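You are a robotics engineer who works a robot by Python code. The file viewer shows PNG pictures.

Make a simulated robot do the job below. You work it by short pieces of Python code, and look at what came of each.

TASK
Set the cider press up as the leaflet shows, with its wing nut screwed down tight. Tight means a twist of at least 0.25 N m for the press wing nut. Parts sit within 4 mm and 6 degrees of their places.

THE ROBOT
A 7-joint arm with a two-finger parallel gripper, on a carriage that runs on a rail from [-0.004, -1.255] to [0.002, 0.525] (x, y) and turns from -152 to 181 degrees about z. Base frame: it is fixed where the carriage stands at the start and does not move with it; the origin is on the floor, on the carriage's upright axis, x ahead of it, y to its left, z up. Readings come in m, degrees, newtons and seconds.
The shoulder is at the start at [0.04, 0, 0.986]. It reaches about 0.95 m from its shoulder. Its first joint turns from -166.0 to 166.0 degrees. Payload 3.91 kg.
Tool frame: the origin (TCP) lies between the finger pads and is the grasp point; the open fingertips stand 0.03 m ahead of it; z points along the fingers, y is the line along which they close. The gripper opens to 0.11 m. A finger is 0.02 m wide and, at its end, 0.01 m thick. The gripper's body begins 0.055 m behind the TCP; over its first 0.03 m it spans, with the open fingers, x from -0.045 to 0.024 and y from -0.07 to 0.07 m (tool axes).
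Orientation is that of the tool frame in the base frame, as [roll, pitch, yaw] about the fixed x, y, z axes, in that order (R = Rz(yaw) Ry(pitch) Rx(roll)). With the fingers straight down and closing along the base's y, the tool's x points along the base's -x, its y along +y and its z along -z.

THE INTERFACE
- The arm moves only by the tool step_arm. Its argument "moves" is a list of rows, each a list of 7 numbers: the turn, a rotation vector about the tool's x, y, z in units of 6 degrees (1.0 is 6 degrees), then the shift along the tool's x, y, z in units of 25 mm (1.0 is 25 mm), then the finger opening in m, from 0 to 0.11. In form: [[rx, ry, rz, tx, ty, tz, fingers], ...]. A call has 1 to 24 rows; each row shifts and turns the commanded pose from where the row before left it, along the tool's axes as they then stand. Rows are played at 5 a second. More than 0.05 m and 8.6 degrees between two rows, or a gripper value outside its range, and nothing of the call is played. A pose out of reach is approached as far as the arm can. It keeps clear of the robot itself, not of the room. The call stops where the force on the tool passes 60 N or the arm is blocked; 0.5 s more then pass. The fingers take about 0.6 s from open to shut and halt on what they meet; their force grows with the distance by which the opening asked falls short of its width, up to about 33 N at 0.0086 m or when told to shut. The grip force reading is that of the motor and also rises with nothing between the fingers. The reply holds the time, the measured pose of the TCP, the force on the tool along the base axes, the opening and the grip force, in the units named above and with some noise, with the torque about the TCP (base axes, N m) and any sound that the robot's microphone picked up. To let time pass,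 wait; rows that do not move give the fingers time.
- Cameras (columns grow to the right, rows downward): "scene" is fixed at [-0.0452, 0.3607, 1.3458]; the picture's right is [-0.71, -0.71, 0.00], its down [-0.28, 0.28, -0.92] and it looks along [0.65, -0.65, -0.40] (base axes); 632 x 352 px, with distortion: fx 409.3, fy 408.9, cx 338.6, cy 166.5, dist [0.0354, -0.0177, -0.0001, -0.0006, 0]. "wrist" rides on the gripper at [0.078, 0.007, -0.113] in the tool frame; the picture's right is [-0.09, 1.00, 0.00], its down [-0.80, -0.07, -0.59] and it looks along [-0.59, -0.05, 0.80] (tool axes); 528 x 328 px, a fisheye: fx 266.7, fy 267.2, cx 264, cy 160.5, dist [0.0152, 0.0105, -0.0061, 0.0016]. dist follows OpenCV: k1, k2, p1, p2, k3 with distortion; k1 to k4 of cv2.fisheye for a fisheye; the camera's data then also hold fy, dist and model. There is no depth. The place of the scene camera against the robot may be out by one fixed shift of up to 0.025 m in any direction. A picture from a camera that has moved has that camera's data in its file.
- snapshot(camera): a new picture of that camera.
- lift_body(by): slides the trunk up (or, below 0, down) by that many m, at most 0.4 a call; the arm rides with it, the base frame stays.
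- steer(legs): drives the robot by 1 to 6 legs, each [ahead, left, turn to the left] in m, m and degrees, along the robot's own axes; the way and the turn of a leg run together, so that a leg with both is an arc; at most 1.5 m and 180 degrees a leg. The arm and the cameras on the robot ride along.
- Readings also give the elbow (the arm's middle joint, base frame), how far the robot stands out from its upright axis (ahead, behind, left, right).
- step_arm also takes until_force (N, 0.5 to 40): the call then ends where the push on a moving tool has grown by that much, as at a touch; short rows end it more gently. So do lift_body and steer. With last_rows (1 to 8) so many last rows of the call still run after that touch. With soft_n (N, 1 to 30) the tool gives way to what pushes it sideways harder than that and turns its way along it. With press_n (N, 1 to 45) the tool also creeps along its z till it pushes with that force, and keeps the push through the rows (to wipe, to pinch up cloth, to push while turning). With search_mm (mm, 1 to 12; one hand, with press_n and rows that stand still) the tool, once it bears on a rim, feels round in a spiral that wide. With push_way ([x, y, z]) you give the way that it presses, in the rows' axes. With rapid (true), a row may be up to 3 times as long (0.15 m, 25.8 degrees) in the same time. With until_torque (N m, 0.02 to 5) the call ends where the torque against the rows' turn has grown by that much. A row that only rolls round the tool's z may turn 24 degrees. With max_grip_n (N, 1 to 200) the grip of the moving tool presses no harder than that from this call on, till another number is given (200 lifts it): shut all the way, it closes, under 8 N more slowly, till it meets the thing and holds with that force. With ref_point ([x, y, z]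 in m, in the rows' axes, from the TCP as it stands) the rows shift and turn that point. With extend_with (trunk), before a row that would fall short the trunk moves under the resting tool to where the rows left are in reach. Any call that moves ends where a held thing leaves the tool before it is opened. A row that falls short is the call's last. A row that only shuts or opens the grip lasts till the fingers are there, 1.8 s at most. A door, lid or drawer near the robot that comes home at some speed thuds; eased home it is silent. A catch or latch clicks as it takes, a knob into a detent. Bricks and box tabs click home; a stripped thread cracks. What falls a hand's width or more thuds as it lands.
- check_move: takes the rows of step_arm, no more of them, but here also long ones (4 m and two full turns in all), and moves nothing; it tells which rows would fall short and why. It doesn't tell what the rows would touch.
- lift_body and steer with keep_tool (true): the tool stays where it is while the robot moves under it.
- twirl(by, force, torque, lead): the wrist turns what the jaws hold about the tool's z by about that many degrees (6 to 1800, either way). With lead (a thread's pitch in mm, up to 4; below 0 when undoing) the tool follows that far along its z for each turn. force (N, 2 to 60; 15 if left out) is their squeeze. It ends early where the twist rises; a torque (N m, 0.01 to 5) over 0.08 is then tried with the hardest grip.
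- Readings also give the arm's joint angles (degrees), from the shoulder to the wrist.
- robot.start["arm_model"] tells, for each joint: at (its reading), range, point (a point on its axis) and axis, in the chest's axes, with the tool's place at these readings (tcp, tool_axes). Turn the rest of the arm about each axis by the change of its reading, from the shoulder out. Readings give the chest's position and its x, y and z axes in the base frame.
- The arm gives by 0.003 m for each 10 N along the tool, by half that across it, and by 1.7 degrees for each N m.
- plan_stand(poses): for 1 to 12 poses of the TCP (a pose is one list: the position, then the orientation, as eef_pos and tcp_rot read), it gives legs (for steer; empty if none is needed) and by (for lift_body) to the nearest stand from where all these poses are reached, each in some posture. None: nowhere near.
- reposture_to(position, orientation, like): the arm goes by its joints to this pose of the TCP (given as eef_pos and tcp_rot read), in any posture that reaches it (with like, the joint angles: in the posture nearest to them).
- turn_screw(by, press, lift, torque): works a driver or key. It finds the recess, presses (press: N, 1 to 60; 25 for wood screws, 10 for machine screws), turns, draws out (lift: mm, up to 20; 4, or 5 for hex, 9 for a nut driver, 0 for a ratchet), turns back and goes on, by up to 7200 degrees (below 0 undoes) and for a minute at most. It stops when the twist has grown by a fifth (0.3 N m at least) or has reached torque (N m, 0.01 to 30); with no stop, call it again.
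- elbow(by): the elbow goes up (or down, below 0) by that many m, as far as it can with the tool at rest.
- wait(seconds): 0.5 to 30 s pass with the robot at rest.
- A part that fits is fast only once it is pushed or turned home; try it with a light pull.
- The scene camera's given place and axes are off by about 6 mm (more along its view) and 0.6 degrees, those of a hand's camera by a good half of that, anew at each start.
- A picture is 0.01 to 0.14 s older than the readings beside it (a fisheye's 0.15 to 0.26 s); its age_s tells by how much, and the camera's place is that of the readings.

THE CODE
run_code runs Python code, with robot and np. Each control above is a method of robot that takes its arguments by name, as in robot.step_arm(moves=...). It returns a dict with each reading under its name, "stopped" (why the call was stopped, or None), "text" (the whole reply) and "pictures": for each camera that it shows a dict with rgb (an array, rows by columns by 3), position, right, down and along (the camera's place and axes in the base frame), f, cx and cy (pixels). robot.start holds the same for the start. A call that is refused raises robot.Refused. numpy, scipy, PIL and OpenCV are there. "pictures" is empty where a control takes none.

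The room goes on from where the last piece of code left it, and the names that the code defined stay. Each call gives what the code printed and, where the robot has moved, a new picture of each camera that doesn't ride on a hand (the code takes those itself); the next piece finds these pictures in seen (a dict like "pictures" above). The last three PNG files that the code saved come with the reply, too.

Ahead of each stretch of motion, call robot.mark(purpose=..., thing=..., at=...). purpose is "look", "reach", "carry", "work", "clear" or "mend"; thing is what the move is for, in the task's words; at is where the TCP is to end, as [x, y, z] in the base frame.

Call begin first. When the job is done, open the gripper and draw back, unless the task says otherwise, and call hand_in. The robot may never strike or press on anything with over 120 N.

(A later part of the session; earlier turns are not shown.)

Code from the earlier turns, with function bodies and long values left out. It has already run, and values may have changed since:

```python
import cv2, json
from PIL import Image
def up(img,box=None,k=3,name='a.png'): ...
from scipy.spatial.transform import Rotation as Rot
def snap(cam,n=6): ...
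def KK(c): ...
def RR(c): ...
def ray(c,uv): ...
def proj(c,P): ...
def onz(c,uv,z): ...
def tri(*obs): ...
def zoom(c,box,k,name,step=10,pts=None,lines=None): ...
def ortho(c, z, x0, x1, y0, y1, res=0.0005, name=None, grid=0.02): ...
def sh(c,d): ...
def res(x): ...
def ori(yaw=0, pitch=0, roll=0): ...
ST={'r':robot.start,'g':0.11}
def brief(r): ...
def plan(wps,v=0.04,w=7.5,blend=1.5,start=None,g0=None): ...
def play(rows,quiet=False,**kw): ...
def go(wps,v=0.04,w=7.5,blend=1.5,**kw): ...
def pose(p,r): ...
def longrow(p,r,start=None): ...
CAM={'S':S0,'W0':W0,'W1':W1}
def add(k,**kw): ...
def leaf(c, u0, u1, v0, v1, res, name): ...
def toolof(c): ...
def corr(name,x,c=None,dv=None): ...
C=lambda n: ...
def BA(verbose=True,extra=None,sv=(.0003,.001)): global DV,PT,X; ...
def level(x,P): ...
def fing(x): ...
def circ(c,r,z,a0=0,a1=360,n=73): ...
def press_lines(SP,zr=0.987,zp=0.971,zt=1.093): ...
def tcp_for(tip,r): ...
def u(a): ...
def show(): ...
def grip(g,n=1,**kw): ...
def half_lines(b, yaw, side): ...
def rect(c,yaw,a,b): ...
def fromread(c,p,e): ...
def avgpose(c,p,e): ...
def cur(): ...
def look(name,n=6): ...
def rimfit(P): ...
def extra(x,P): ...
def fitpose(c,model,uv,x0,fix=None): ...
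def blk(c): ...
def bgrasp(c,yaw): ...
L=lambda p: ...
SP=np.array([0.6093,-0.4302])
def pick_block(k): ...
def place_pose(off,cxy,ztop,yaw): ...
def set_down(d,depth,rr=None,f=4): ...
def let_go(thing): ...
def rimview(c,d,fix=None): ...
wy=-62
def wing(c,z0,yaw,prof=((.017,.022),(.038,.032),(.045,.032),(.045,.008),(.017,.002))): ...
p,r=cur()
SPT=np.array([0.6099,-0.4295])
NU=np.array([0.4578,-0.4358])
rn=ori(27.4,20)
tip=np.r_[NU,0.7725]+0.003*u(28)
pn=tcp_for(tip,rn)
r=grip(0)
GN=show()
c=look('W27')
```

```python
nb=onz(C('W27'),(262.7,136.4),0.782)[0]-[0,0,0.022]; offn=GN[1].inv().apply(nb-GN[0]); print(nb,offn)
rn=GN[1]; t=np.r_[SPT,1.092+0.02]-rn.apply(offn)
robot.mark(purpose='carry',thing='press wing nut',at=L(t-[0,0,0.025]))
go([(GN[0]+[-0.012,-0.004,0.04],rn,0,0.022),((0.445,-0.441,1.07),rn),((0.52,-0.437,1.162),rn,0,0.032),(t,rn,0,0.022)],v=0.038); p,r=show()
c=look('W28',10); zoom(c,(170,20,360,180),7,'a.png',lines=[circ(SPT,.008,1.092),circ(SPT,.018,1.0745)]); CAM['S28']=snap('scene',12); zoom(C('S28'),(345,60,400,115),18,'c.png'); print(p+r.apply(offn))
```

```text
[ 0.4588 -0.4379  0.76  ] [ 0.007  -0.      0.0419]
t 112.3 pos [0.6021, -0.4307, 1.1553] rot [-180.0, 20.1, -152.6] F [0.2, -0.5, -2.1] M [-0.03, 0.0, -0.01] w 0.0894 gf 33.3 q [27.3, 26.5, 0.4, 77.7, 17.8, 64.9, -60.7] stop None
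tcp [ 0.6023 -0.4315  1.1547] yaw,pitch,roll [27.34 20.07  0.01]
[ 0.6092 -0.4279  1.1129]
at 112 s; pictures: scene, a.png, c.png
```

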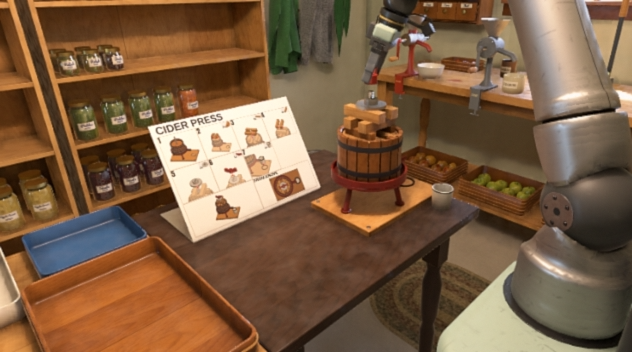

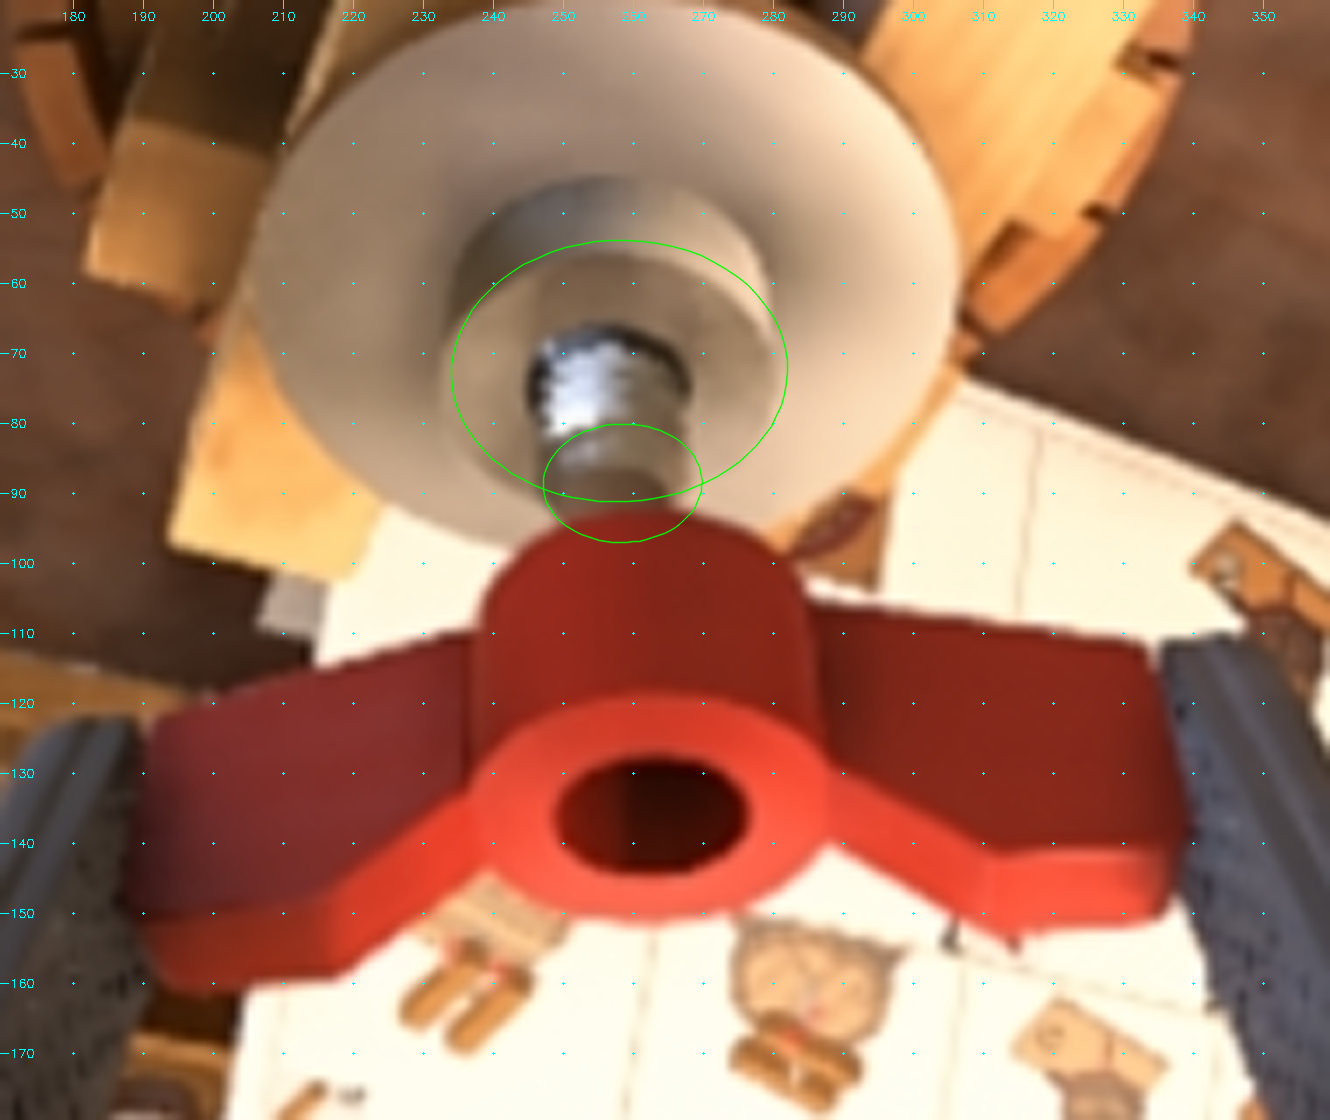

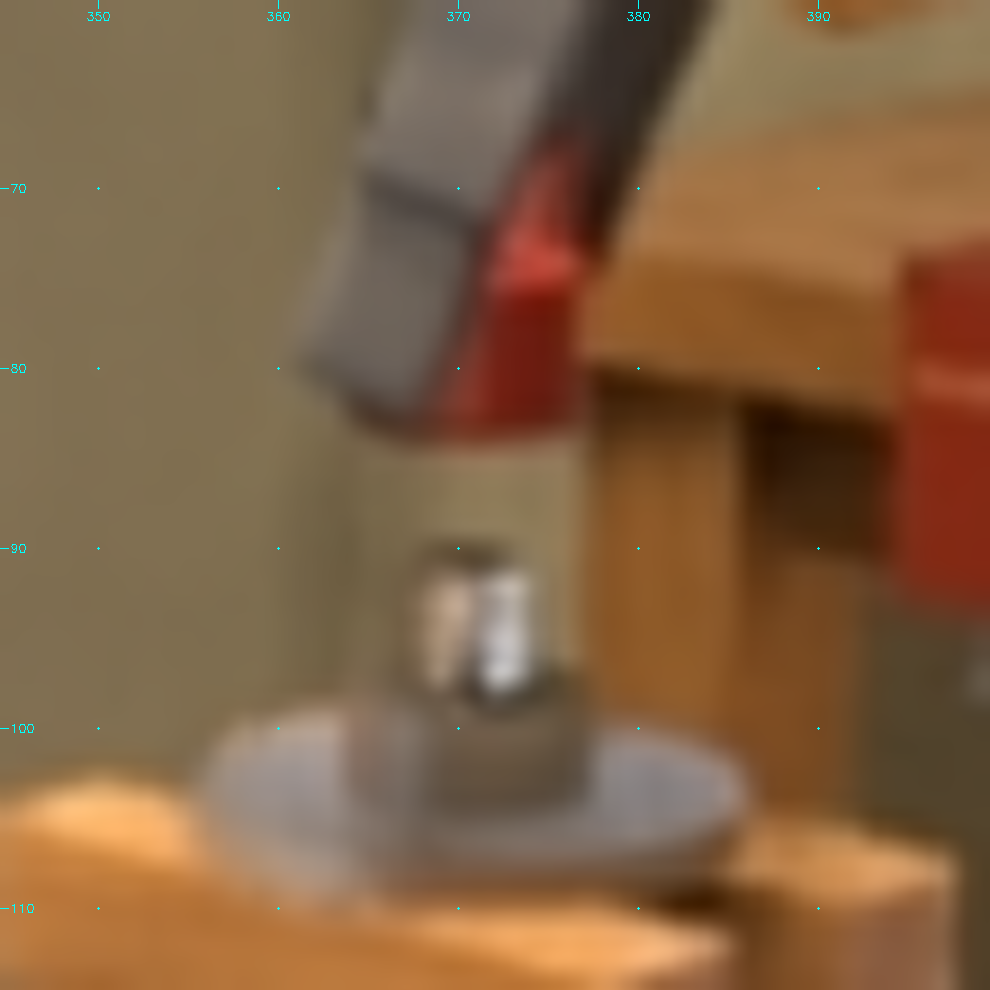

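```python
c=C('W28'); p,r=cur(); nbp=p+r.apply(offn)
for z in (1.074,1.075,1.076): q=onz(c,(256.7,73.9),z)[0]; print(q,(q-nbp)[:2])
print('nut',onz(c,(262.7,136.1),nbp[2]+.022))
print(tri((c,(256.7,73.9)),(C('W25'),(262.6,135.7))))
print('scene nut edge pred',proj(C('S'),circ(nbp,.016,nbp[2]+.008))[:,0].max(),proj(C('S'),[[*SPT,1.06],[*SPT,1.085]]))
im=CAM['S28']['rgb'].astype(float)
for v in (78,79,82): print(v,im[v,373:381,1].round())
for v in (103,104,105): print(v,im[v,352:360,0].round(),im[v,383:390,2].round())
# pitch
for n in ('W7','W8','W11'):
    cc=C(n); d=cc['position'][:2]-SPT; d/=np.linalg.norm(d); zs=np.arange(0.985,1.03,0.0001)
    uv=proj(cc,np.c_[np.tile(SPT+d*.007,(len(zs),1)),zs]).astype(np.float32); g=cv2.remap(cc['rgb'].mean(2).astype(np.float32),uv[None,:,0],uv[None,:,1],cv2.INTER_CUBIC)[0]; g-=g.mean()
    ps=np.arange(.002,.006,.00002); a=[abs((g*np.hanning(len(g))*np.exp(2j*np.pi*zs/q)).sum()) for q in ps]; print(n,'pitch',ps[np.argmax(a)])
cc=C('W8'); d=cc['position'][:2]-SPT; a0=np.arctan2(d[1],d[0]); A,Z=np.meshgrid(a0+np.linspace(-1.2,1.2,300),np.linspace(1.035,1.0,600))
uv=proj(cc,np.c_[SP[0]+.0075*np.cos(A.ravel()),SP[1]+.0075*np.sin(A.ravel()),Z.ravel()]).astype(np.float32).reshape(600,300,2); Image.fromarray(cv2.remap(cc['rgb'],uv[...,0],uv[...,1],cv2.INTER_CUBIC)).save('a.png')
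```

```text
[ 0.6109 -0.4302  1.074 ] [ 0.0017 -0.0023]
[ 0.6102 -0.4305  1.075 ] [ 0.001  -0.0026]
[ 0.6095 -0.4308  1.076 ] [ 0.0003 -0.0029]
nut [[ 0.609  -0.428   1.1349]]
(array([ 0.6115, -0.4297,  1.0727]), [0.0003, 0.0003])
scene nut edge pred 377.1570933431539 [[370.2261 104.0283]
 [370.5358  94.4682]]
78 [31. 28. 29. 43. 78. 89. 91. 91.]
79 [30. 28. 29. 44. 77. 87. 88. 87.]
82 [30. 28. 31. 42. 51. 39. 37. 39.]
103 [170. 161. 147. 144. 151. 157. 156. 156.] [131. 128. 120.  76.  42.  33.  32.]
104 [230. 221. 195. 176. 164. 158. 155. 155.] [128. 125. 119.  82.  45.  34.  34.]
105 [248. 245. 230. 203. 177. 164. 159. 156.] [117. 106.  88.  72.  59.  50.  49.]
W7 pitch 0.004000000000000005
W8 pitch 0.004040000000000005
W11 pitch 0.004020000000000005
at 112 s; pictures: a.png
```

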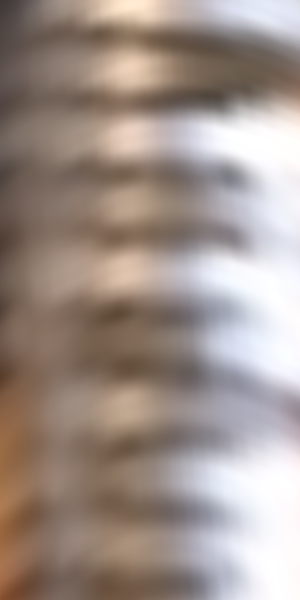

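```python
p,r=cur(); t=p+[0.0008,-0.0027,0]
r=go([(t+[0,0,-0.008],rn,0,0.005),(t+[0,0,-0.032],rn,0,0.003)],blend=0.7,until_force=4); p,rr=show(); print(p+rr.apply(offn)); print(r['text'])
c=look('W29',6); zoom(c,(170,20,360,180),6,'a.png',lines=[circ(SPT,.018,1.0745)]); CAM['S29']=snap('scene',8); zoom(C('S29'),(345,60,400,115),16,'c.png');
```

```text
t 114.5 pos [0.6023, -0.4339, 1.1343] rot [-179.6, 20.4, -152.4] F [-0.4, -0.7, -2.2] M [0.02, -0.06, -0.01] w 0.0894 gf 33.0 q [27.6, 27.0, 0.7, 80.3, 18.3, 61.5, -62.0] stop stopped in row 8: the force on the tool changed by as much as was asked; the commanded pose now lies on the row's line, as far along as the tool got
tcp [ 0.6028 -0.4342  1.1337] yaw,pitch,roll [27.55 20.31 -0.38]
[ 0.6101 -0.4307  1.0919]
time: 114.5
eef_pos: [0.6023, -0.4339, 1.1343]
tcp_rot: [-179.6, 20.4, -152.4]
contact_force: [-0.4, -0.7, -2.2]
moment: [0.02, -0.06, -0.01]
gripper_width: 0.0894
grasp_force: 33.0
joint angles: [27.6, 27.0, 0.7, 80.3, 18.3, 61.5, -62.0]
elbow: [0.2219, -0.3022, 1.3991]
joints allow a turn about the tool's z of: [250.0, -160.0]
trunk travel left (down, up): [-0.521, 0.069]
robot x, y, heading: [-0.0007, -0.2056, -0.4]
stands out: [0.646, 0.209, 0.941, 1.26]
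chest position: [-0.0008, -0.2065, 1.0752]
chest axes: [[1.0, -0.0046, -0.0001], [0.0046, 1.0, 0.0001], [0.0001, -0.0001, 1.0]]
stopped in row 8: the force on the tool changed by as much as was asked; the commanded pose now lies on the row's line, as far along as the tool got
at 114 s; pictures: scene, a.png, c.png
```

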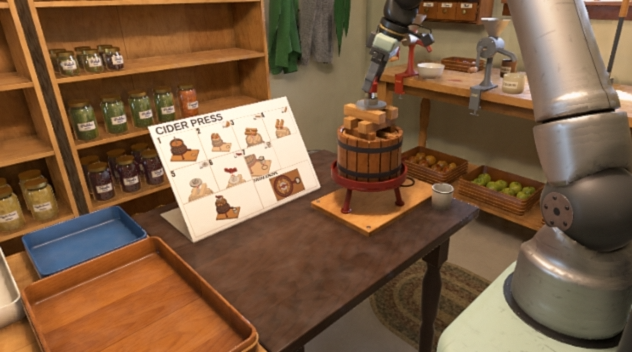

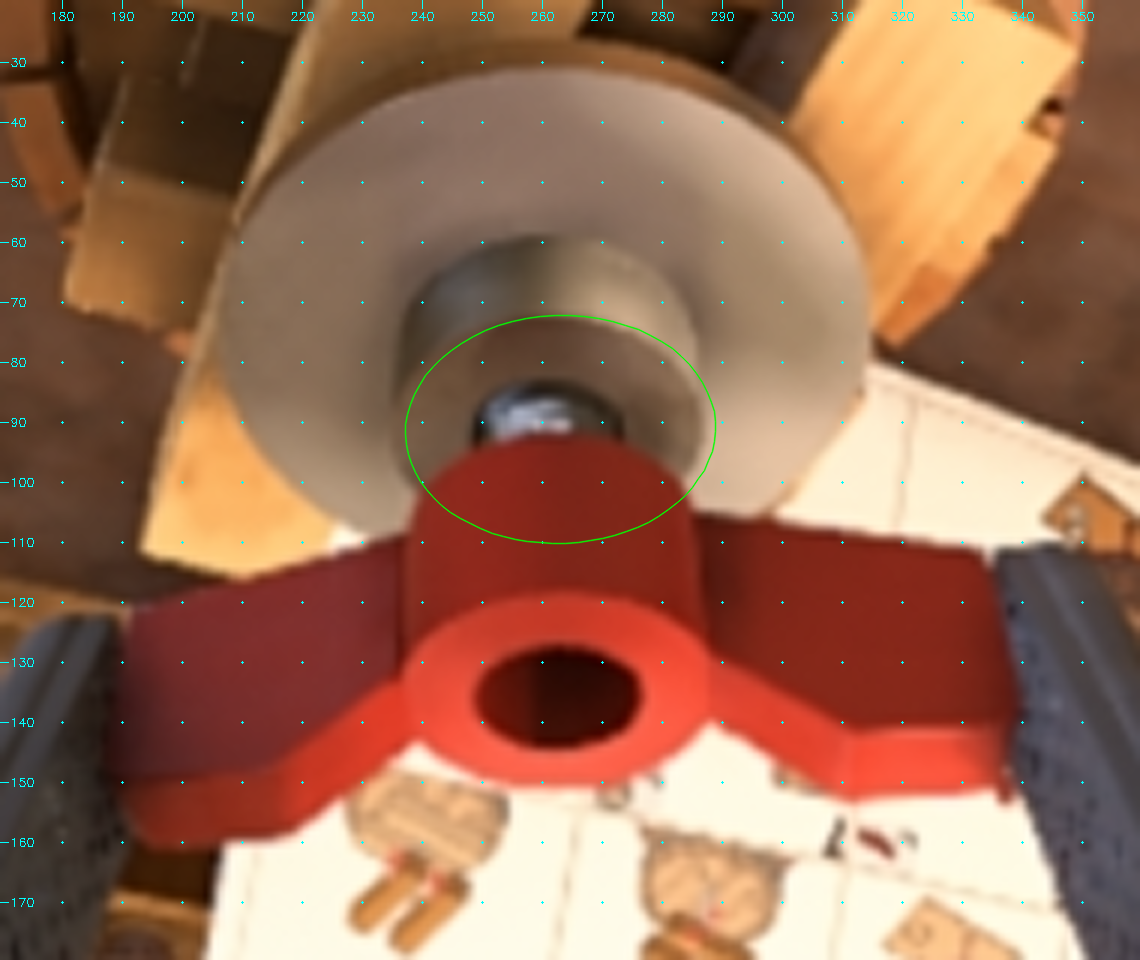

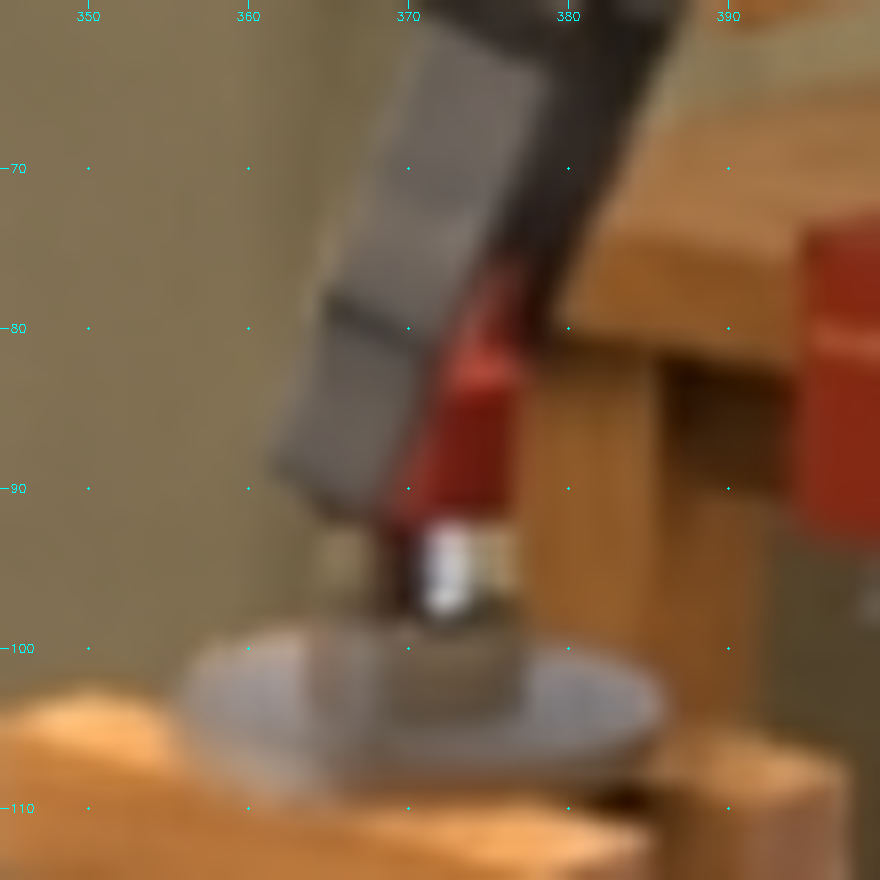

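```python
p,rr=cur(); ax=rn.inv().apply([0,0,-1]); print(ax)
def turnrows(angs,ax,ref,g=0,lead=0):
    rows=[]
    for a in angs:
        R=Rot.from_rotvec(np.radians(a)*np.array(ax)); d=ref-R.apply(ref)+np.array(ax)*lead*a/360
        rows.append([float(x) for x in [*(np.array(ax)*a/6),*(d/.025),g]])
    return rows
rows=turnrows([0,4]+[172/21]*21+[4],ax,offn); print(robot.check_move(moves=rows)['text'])
robot.mark(purpose='work',thing='press wing nut',at=L(np.r_[SPT,1.09]-ori(-152.5,20.2).apply(offn)))
r=play(rows,press_n=5,push_way=L(ax),until_torque=0.25); print(r['text']); p,rr=show(); print(p+rr.apply(offn))
c=look('W30',6); zoom(c,(170,20,360,180),6,'a.png',lines=[circ(SPT,.018,1.0745)]); CAM['S30']=snap('scene',8); zoom(C('S30'),(345,60,400,115),16,'c.png');
```

```text
[0.3449 0.0003 0.9386]
every row is in reach
t 119.8 pos [0.6164, -0.4258, 1.131] rot [-179.7, 20.5, 27.2] F [-3.7, 0.7, -1.2] M [0.19, 0.23, -0.03] w 0.0894 gf 33.0 q [0.3, 52.5, -43.1, 45.2, 15.6, 102.4, 121.4] stop None
time: 119.8
eef_pos: [0.6164, -0.4258, 1.131]
tcp_rot: [-179.7, 20.5, 27.2]
contact_force: [-3.7, 0.7, -1.2]
moment: [0.19, 0.23, -0.03]
gripper_width: 0.0894
grasp_force: 33.0
joint angles: [0.3, 52.5, -43.1, 45.2, 15.6, 102.4, 121.4]
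elbow: [0.3566, -0.2329, 1.2854]
joints allow a turn about the tool's z of: [60.0, -310.0]
trunk travel left (down, up): [-0.521, 0.069]
robot x, y, heading: [-0.0007, -0.2056, -0.4]
stands out: [0.75, 0.209, 0.941, 1.26]
chest position: [-0.0011, -0.2065, 1.0752]
chest axes: [[1.0, -0.0046, 0.0003], [0.0046, 1.0, 0.0001], [-0.0003, -0.0001, 1.0]]
tcp [ 0.6173 -0.4266  1.1311] yaw,pitch,roll [-152.81   20.47   -0.27]
[ 0.61   -0.4302  1.0894]
at 120 s; pictures: scene, a.png, c.png
```

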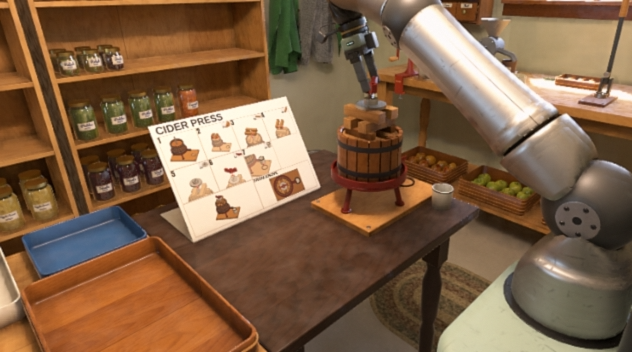

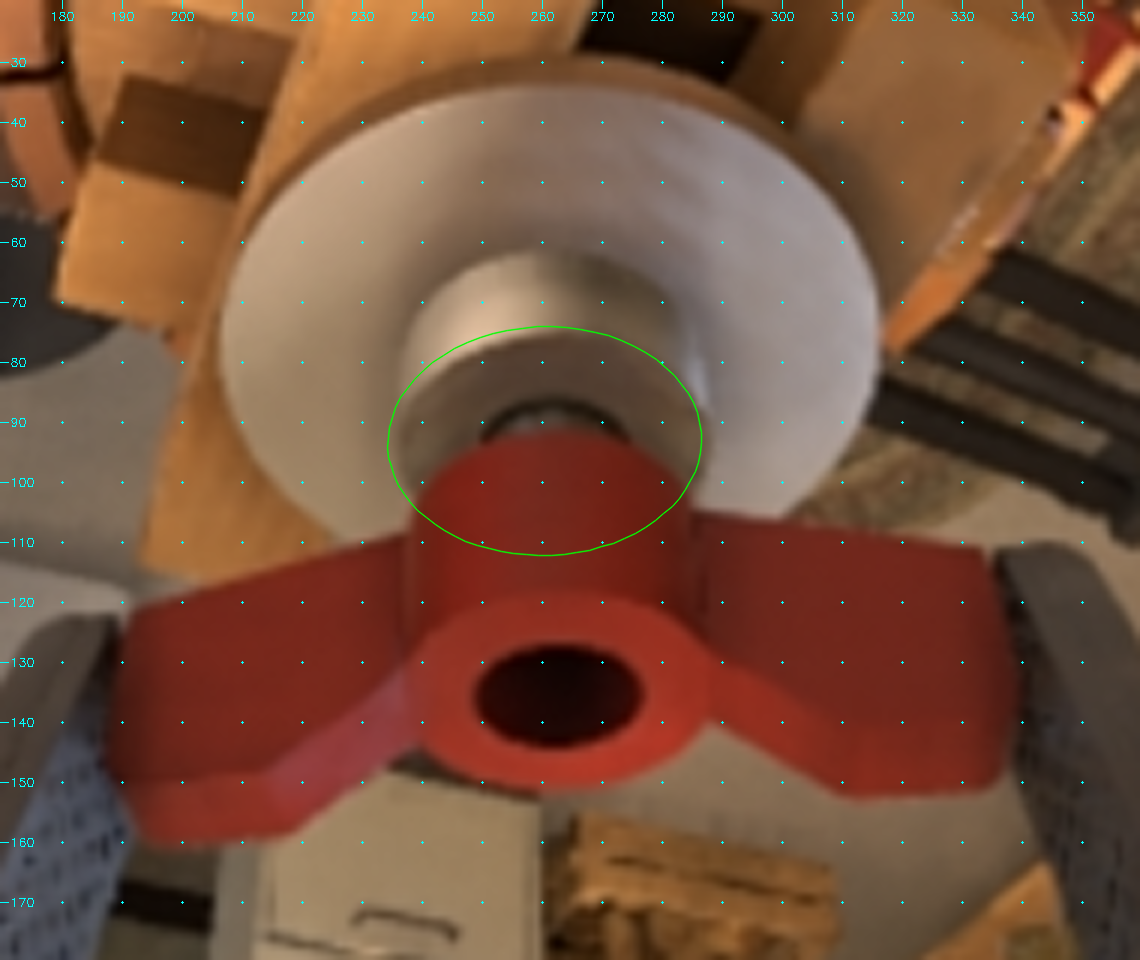

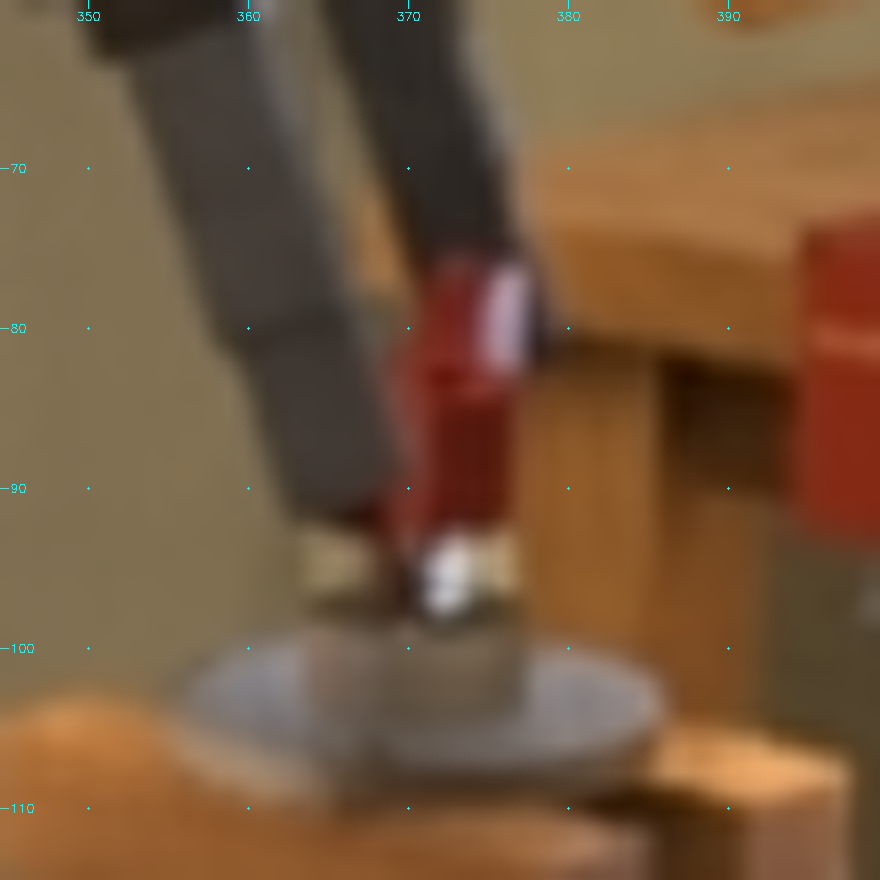

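```python
p,rr=cur(); robot.mark(purpose='work',thing='press wing nut',at=L(p+[0,0,0.002]))
d=rr.inv().apply([0,0,0.002])/.025
r=play([[0,0,0,*map(float,d),0],[0]*7,[0]*7]); print(r.get('mean force')); p,rr=show()
```

```text
t 120.4 pos [0.6164, -0.4258, 1.131] rot [-179.7, 20.4, 27.2] F [-2.5, 1.1, -5.0] M [0.17, 0.13, -0.01] w 0.0894 gf 32.9 q [0.2, 52.4, -43.1, 45.3, 15.6, 102.3, 121.3] stop None
[-2.26, 1.04, -4.08]
tcp [ 0.6174 -0.4266  1.1311] yaw,pitch,roll [-152.8    20.41   -0.27]
at 120 s; pictures: scene
```

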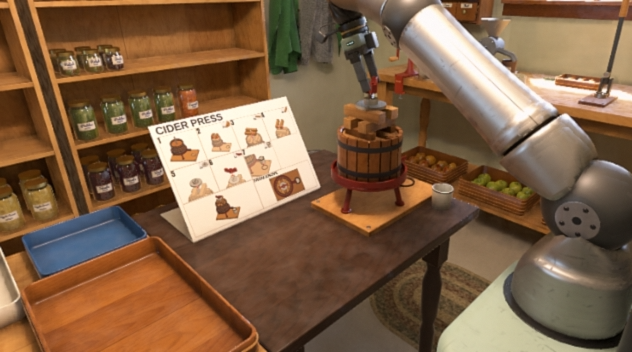

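```python
c=look('W31',8)
a=CAM['W30']['rgb'][20:85,200:320].mean(2).astype(np.float32); b=c['rgb'][20:85,200:320].mean(2).astype(np.float32)
M=np.eye(2,3,dtype=np.float32); print(cv2.findTransformECC(a,b,M,cv2.MOTION_TRANSLATION)[1])
a=CAM['W30']['rgb'][115:152,235:292,0].astype(np.float32); b=c['rgb'][115:152,235:292,0].astype(np.float32)
M=np.eye(2,3,dtype=np.float32); print(cv2.findTransformECC(a,b,M,cv2.MOTION_TRANSLATION)[1])
AX=np.array([0.6099,-0.4303]); p,rr=cur()
rows,_=plan([(np.r_[AX,1.0894+0.036],ori(-152.7+25,0),0.11)],g0=0.11,blend=0.5); rows+=[[0,0,-245/11/6,0,0,0,0.11]]*11
print(robot.check_move(moves=rows)['text'])
```

```text
[[ 1.      0.     -0.1107]
 [ 0.      1.      0.0259]]
[[1.    0.    0.004]
 [0.    1.    0.004]]
every row is in reach
at 120 s; pictures: scene
```

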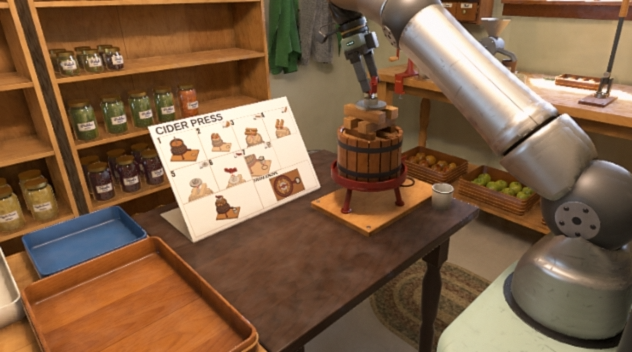

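```python
zn=1.0894
robot.mark(purpose='work',thing='press wing nut',at=L(np.r_[AX,zn+0.036]))
grip(0.11); p,rr=show()
rows,_=plan([(np.r_[AX,zn+0.036],ori(-152.7+20,0),0.11)],w=8.2,blend=0.5)
def roll(angs,g,lead=0): return [[0,0,float(a/6),0,0,float(lead*a/360/.025),g] for a in angs]
rows+=roll([-16]+[-22.4]*10+[-10],0.11); rows[-1][6]=0.07
r=play(rows); p,rr=show()
c=look('W32',6); zoom(c,(170,40,360,205),6,'a.png',lines=wing(AX,zn,117.3)+[circ(p,.001,zn+.022)]);
```

```text
t 121.0 pos [0.6167, -0.4265, 1.1331] rot [179.9, 20.3, 27.5] F [-0.4, 0.1, -0.7] M [-0.01, 0.01, 0.03] w 0.1104 gf 0.1 q [0.0, 52.2, -43.1, 45.6, 15.4, 101.7, 121.0] stop None
tcp [ 0.6175 -0.4267  1.1326] yaw,pitch,roll [-152.5    20.27    0.1 ]
t 124.7 pos [0.6083, -0.4289, 1.1241] rot [-179.7, 0.0, -62.7] F [0.4, -0.6, -0.2] M [0.01, 0.01, 0.01] w 0.0701 gf 0.1 q [30.0, 35.9, 15.3, 66.2, -9.0, 78.7, -133.3] stop None
tcp [ 0.6093 -0.4297  1.1241] yaw,pitch,roll [117.32  -0.1   -0.31]
at 125 s; pictures: scene, a.png
```

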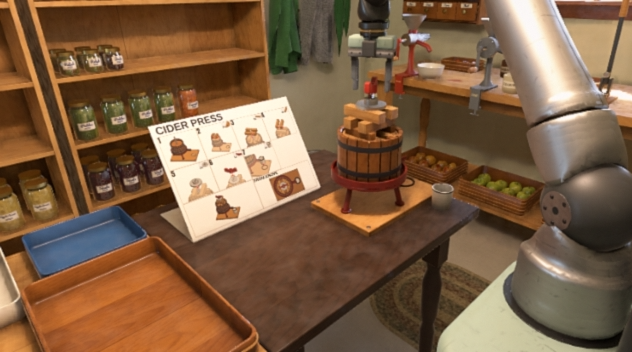

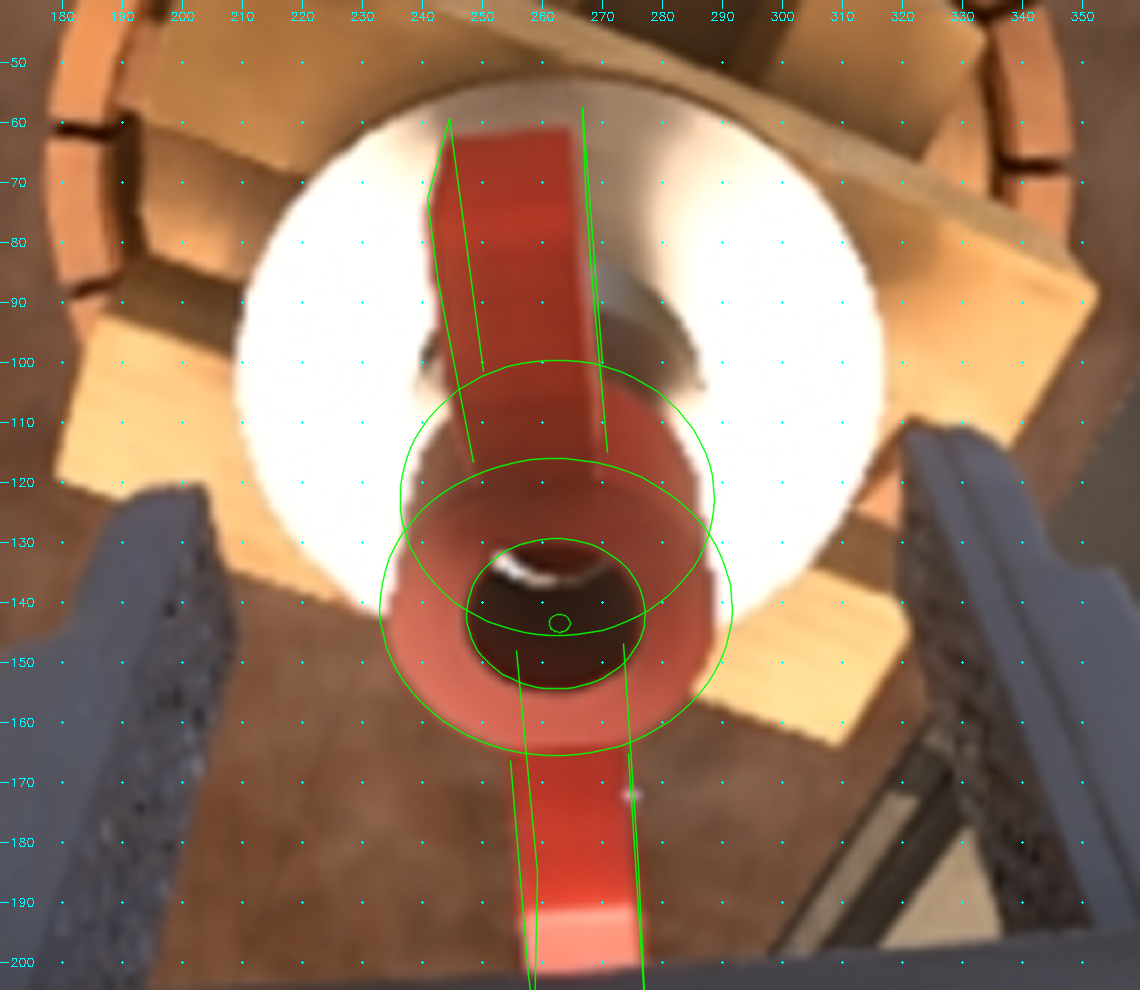

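```python
PROF=[11]+[248/11]*11+[11]
r=grip(0)
r=play(roll(PROF,0,0.004),until_torque=0.2); p,rr=show()
c=look('W33',6); zoom(c,(170,40,360,205),6,'a.png',lines=[circ(p,.001,zn+.019)]); zoom(snap('scene',8),(345,60,400,115),16,'c.png');
```

```text
t 125.4 pos [0.6083, -0.4287, 1.1243] rot [-179.7, -0.1, -62.7] F [0.4, 0.2, -0.1] M [0.03, -0.02, -0.02] w 0.0316 gf 32.9 q [30.0, 35.9, 15.3, 66.2, -9.0, 78.6, -133.3] stop None
t 128.4 pos [0.6093, -0.4287, 1.1222] rot [-179.8, 0.0, 27.0] F [2.1, 1.6, 0.2] M [0.01, 0.05, 0.03] w 0.0316 gf 33.2 q [-0.1, 40.1, -38.8, 66.3, 24.1, 81.3, 117.3] stop None
tcp [ 0.6098 -0.4293  1.1221] yaw,pitch,roll [-153.01   -0.02   -0.08]
at 128 s; pictures: scene, a.png, c.png
```

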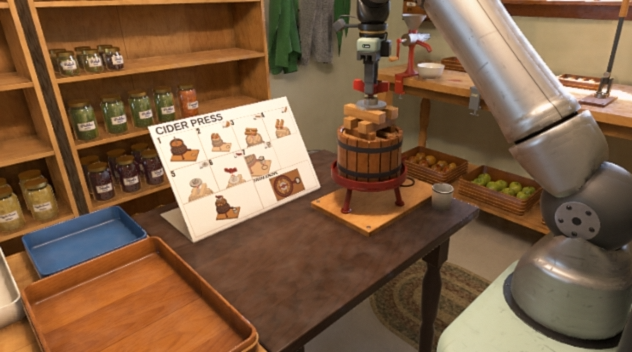

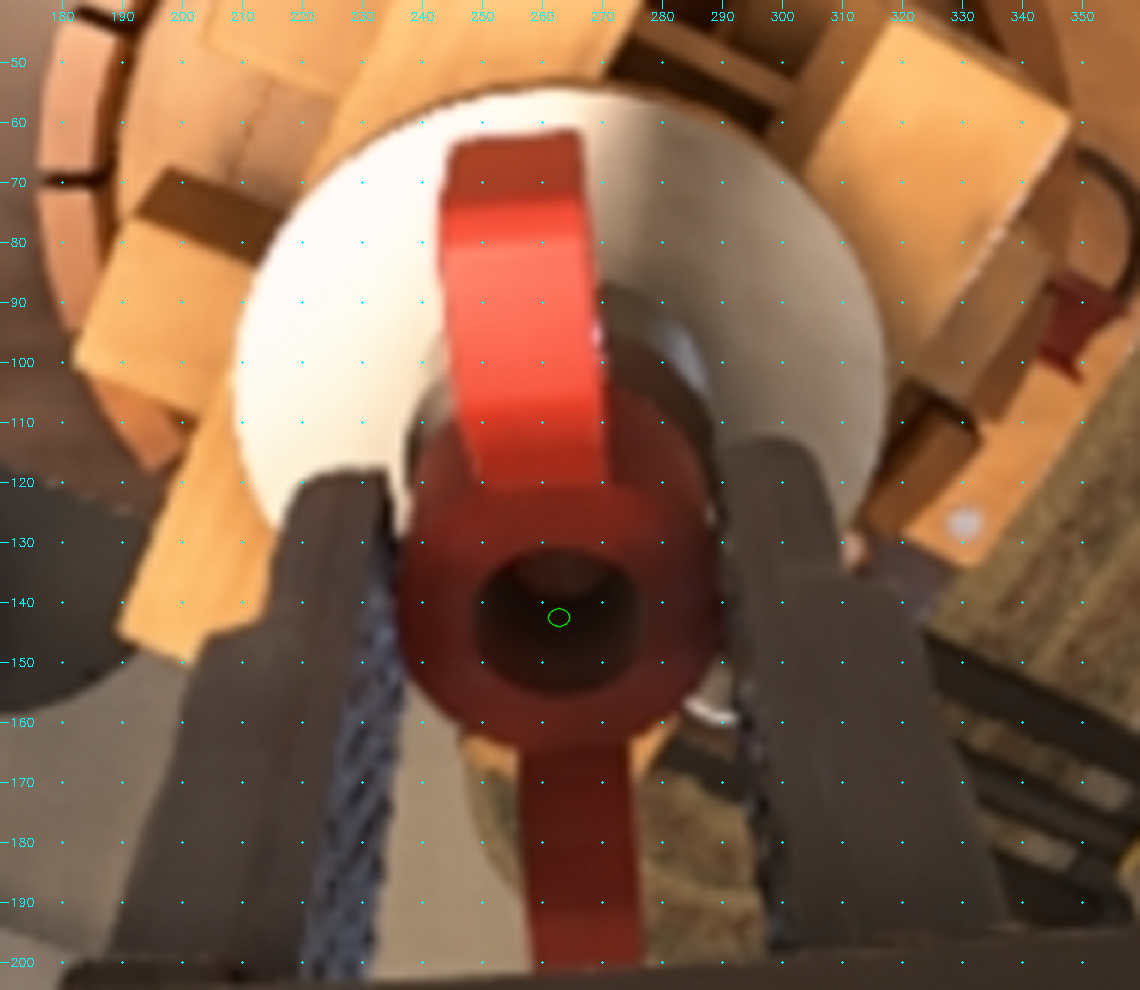

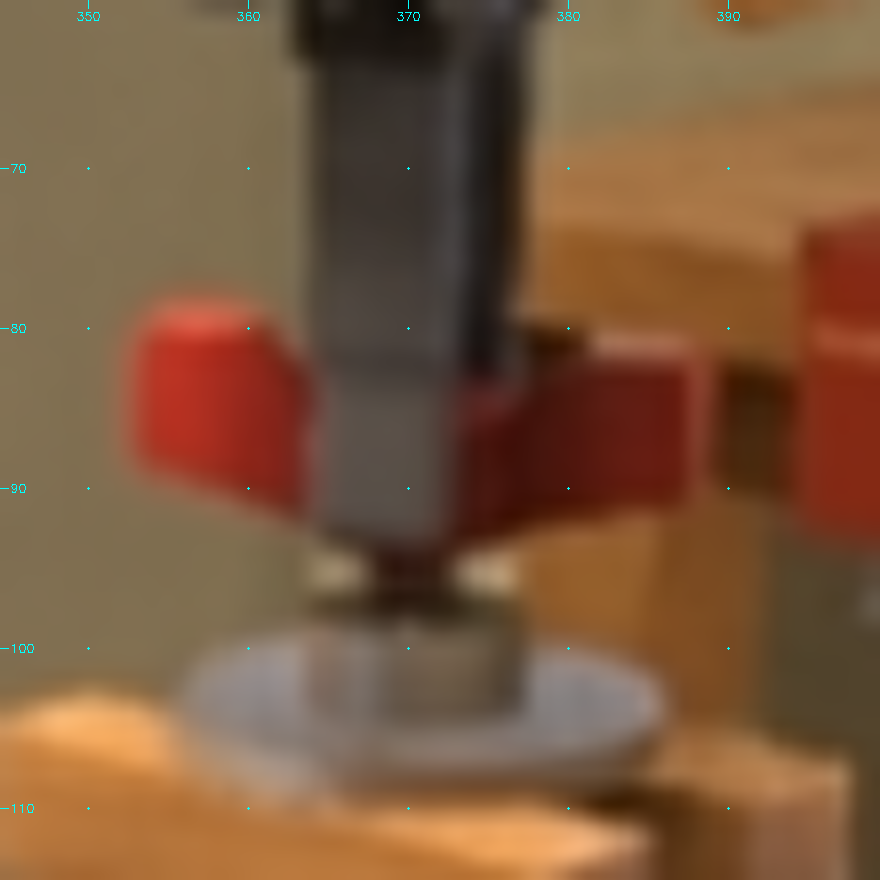

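```python
def back(hub):
    grip(0.11,quiet=True); assert ST['r']['gripper_width']>0.1
    rows=roll([-a for a in PROF],0.11); rows[-1][6]=0.07 if hub else 0.103
    r=play(rows,quiet=True); assert not r['stopped']; r=grip(0)
    assert abs(r['gripper_width']-(0.0316 if hub else 0.0894))<0.002
for hub in (False,True):
    p,_=cur(); robot.mark(purpose='work',thing='press wing nut',at=L(p-[0,0,0.003]))
    back(hub); r=play(roll(PROF,0,0.004),until_torque=0.2); p,rr=show()
    if r['stopped']: break
c=look('W34',6); zoom(c,(170,40,360,205),6,'a.png'); zoom(snap('scene',8),(345,60,400,115),16,'c.png');
```

```text
t 133.5 pos [0.6095, -0.4307, 1.1215] rot [-179.9, 0.0, -62.8] F [-0.5, -0.1, -0.3] M [0.04, 0.02, 0.0] w 0.0895 gf 33.1 q [29.6, 36.1, 14.6, 66.4, -8.7, 78.5, -133.3] stop None
t 136.7 pos [0.6092, -0.4287, 1.1198] rot [-179.9, 0.0, 26.8] F [1.5, 1.3, 1.2] M [0.06, 0.13, 0.04] w 0.0895 gf 32.7 q [-0.4, 40.4, -39.5, 66.7, 24.7, 81.0, 117.0] stop None
tcp [ 0.6101 -0.4295  1.119 ] yaw,pitch,roll [-153.12   -0.02   -0.11]
t 141.2 pos [0.6092, -0.4292, 1.1193] rot [-179.8, 0.0, -62.9] F [-0.1, 0.5, -0.7] M [-0.01, 0.01, -0.03] w 0.0314 gf 33.7 q [29.3, 36.1, 14.0, 67.0, -8.2, 77.7, -133.7] stop None
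t 144.4 pos [0.61, -0.4284, 1.1155] rot [179.9, -0.1, 26.9] F [2.6, 1.2, 1.3] M [0.1, 0.09, 0.05] w 0.0314 gf 32.4 q [-0.8, 40.7, -40.2, 66.9, 25.3, 80.7, 116.6] stop None
tcp [ 0.6107 -0.4291  1.1154] yaw,pitch,roll [-153.1    -0.1     0.07]
at 144 s; pictures: scene, a.png, c.png
```

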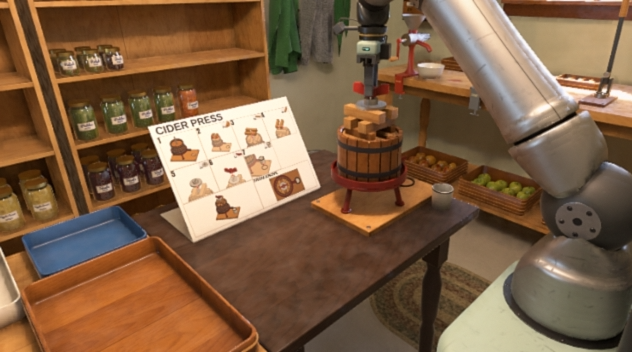

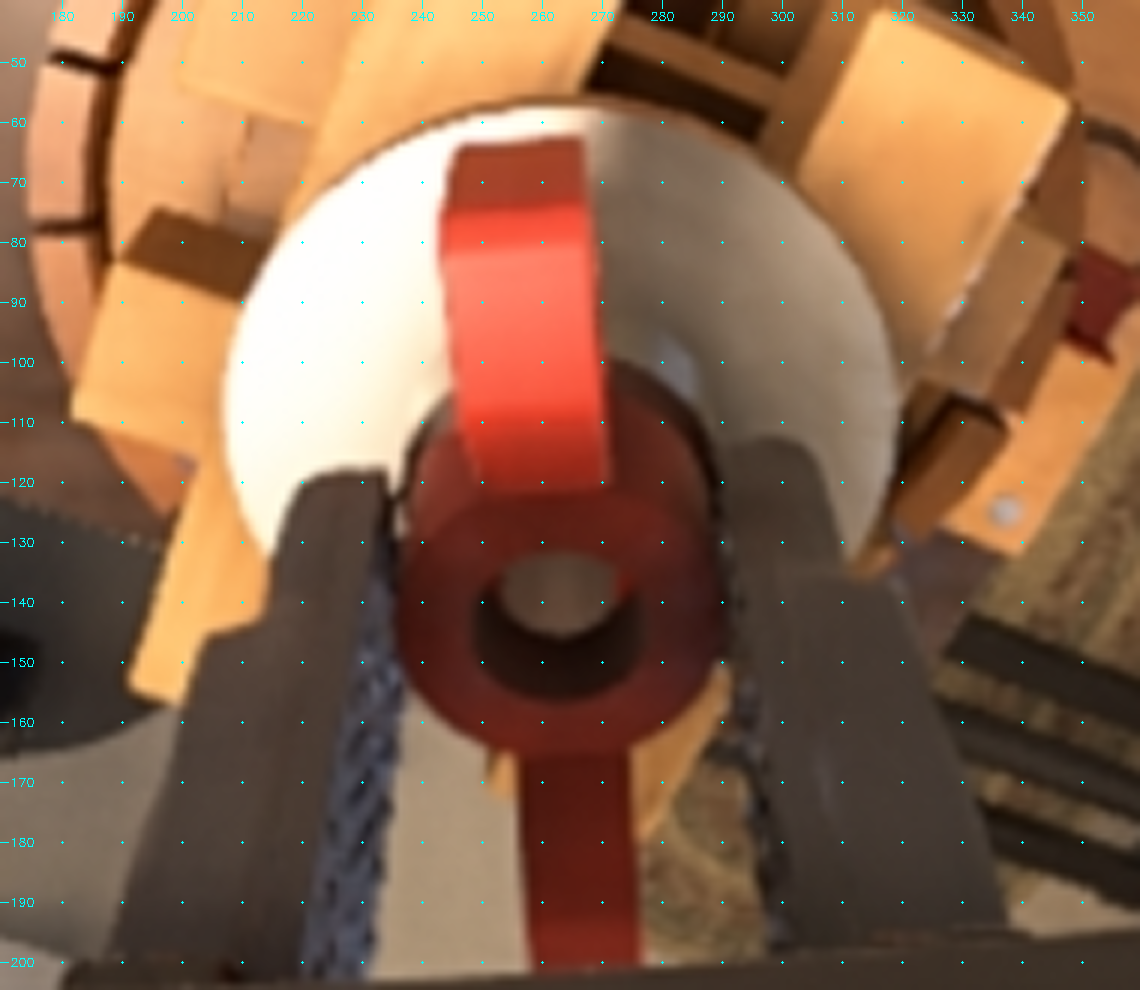

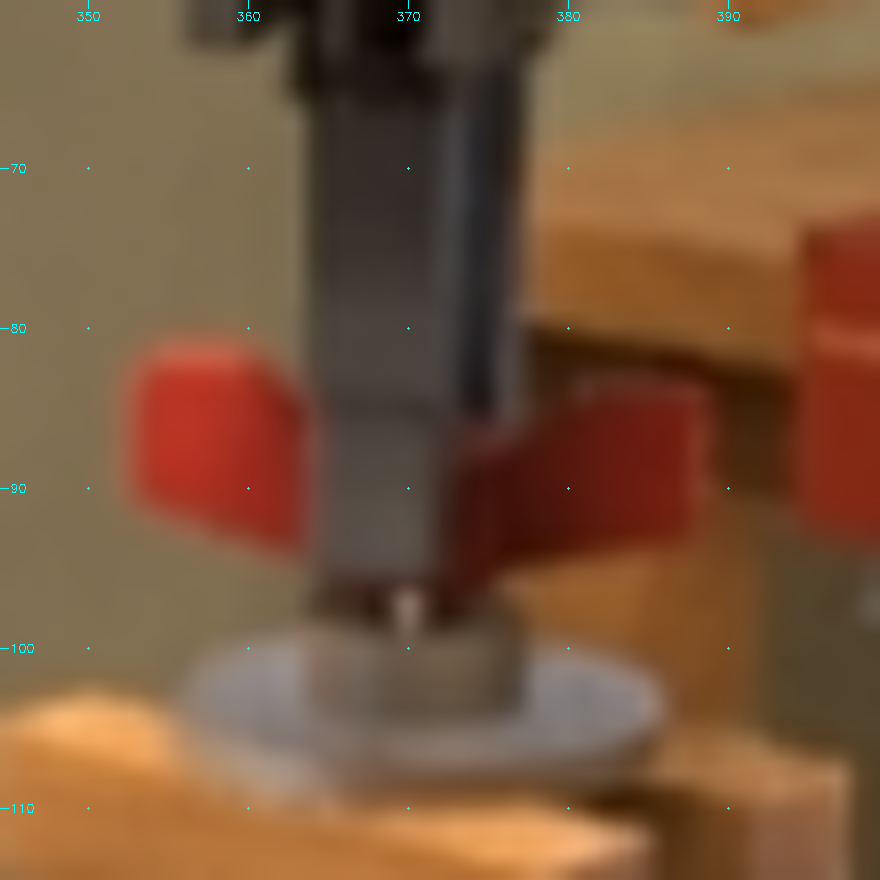

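```python
p,_=cur(); robot.mark(purpose='work',thing='press wing nut',at=L(p-[0,0,0.006]))
back(False); r=play(roll(PROF,0,0.0037),until_torque=0.2); show()
if not r['stopped']:
    back(True); r=play(roll([11,20,20,20,20,20,15,12]+[8]*16,0,0.0037),until_torque=0.14); show(); print(r['text'])
c=look('W35',6); zoom(c,(170,40,360,205),6,'a.png'); zoom(snap('scene',8),(345,60,400,115),16,'c.png');
```

```text
t 149.4 pos [0.6081, -0.4301, 1.1163] rot [180.0, -0.2, -62.8] F [-1.0, 0.0, 0.2] M [-0.03, 0.05, 0.03] w 0.0898 gf 33.0 q [30.1, 36.3, 15.6, 67.0, -9.5, 77.7, -132.8] stop None
t 152.4 pos [0.6094, -0.4283, 1.1132] rot [-180.0, 0.0, 27.3] F [3.5, 1.1, 0.6] M [0.26, 0.47, 0.05] w 0.0898 gf 33.0 q [-0.3, 40.3, -38.8, 67.5, 24.4, 79.8, 116.7] stop None
tcp [ 0.6102 -0.4283  1.1123] yaw,pitch,roll [-152.74   -0.14    0.03]
t 156.8 pos [0.6093, -0.4294, 1.1129] rot [180.0, 0.0, -62.7] F [0.3, -0.4, 0.7] M [0.03, 0.26, -0.03] w 0.0313 gf 33.1 q [29.9, 36.4, 15.2, 67.3, -9.2, 77.4, -133.0] stop None
t 160.5 pos [0.6082, -0.4298, 1.1112] rot [-180.0, 0.1, 103.0] F [0.7, -1.0, -0.5] M [0.06, -0.11, -0.09] w 0.0315 gf 33.1 q [7.2, 37.5, -24.5, 67.7, 14.9, 77.7, 46.3] stop stopped in row 17: the torque grew by the amount asked; the commanded pose is now the measured one
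tcp [ 0.6093 -0.4301  1.1109] yaw,pitch,roll [-77.     0.06   0.11]
time: 160.5
eef_pos: [0.6082, -0.4298, 1.1112]
tcp_rot: [-180.0, 0.1, 103.0]
contact_force: [0.7, -1.0, -0.5]
moment: [0.06, -0.11, -0.09]
gripper_width: 0.0315
grasp_force: 33.1
joint angles: [7.2, 37.5, -24.5, 67.7, 14.9, 77.7, 46.3]
elbow: [0.2946, -0.256, 1.3551]
joints allow a turn about the tool's z of: [140.0, -240.0]
trunk travel left (down, up): [-0.521, 0.069]
robot x, y, heading: [-0.0007, -0.2057, -0.4]
stands out: [0.67, 0.209, 0.941, 1.26]
chest position: [-0.0003, -0.2051, 1.0751]
chest axes: [[1.0, -0.0047, -0.0001], [0.0047, 1.0, 0.0], [0.0001, 0.0, 1.0]]
stopped in row 17: the torque grew by the amount asked; the commanded pose is now the measured one
at 161 s; pictures: scene, a.png, c.png
```

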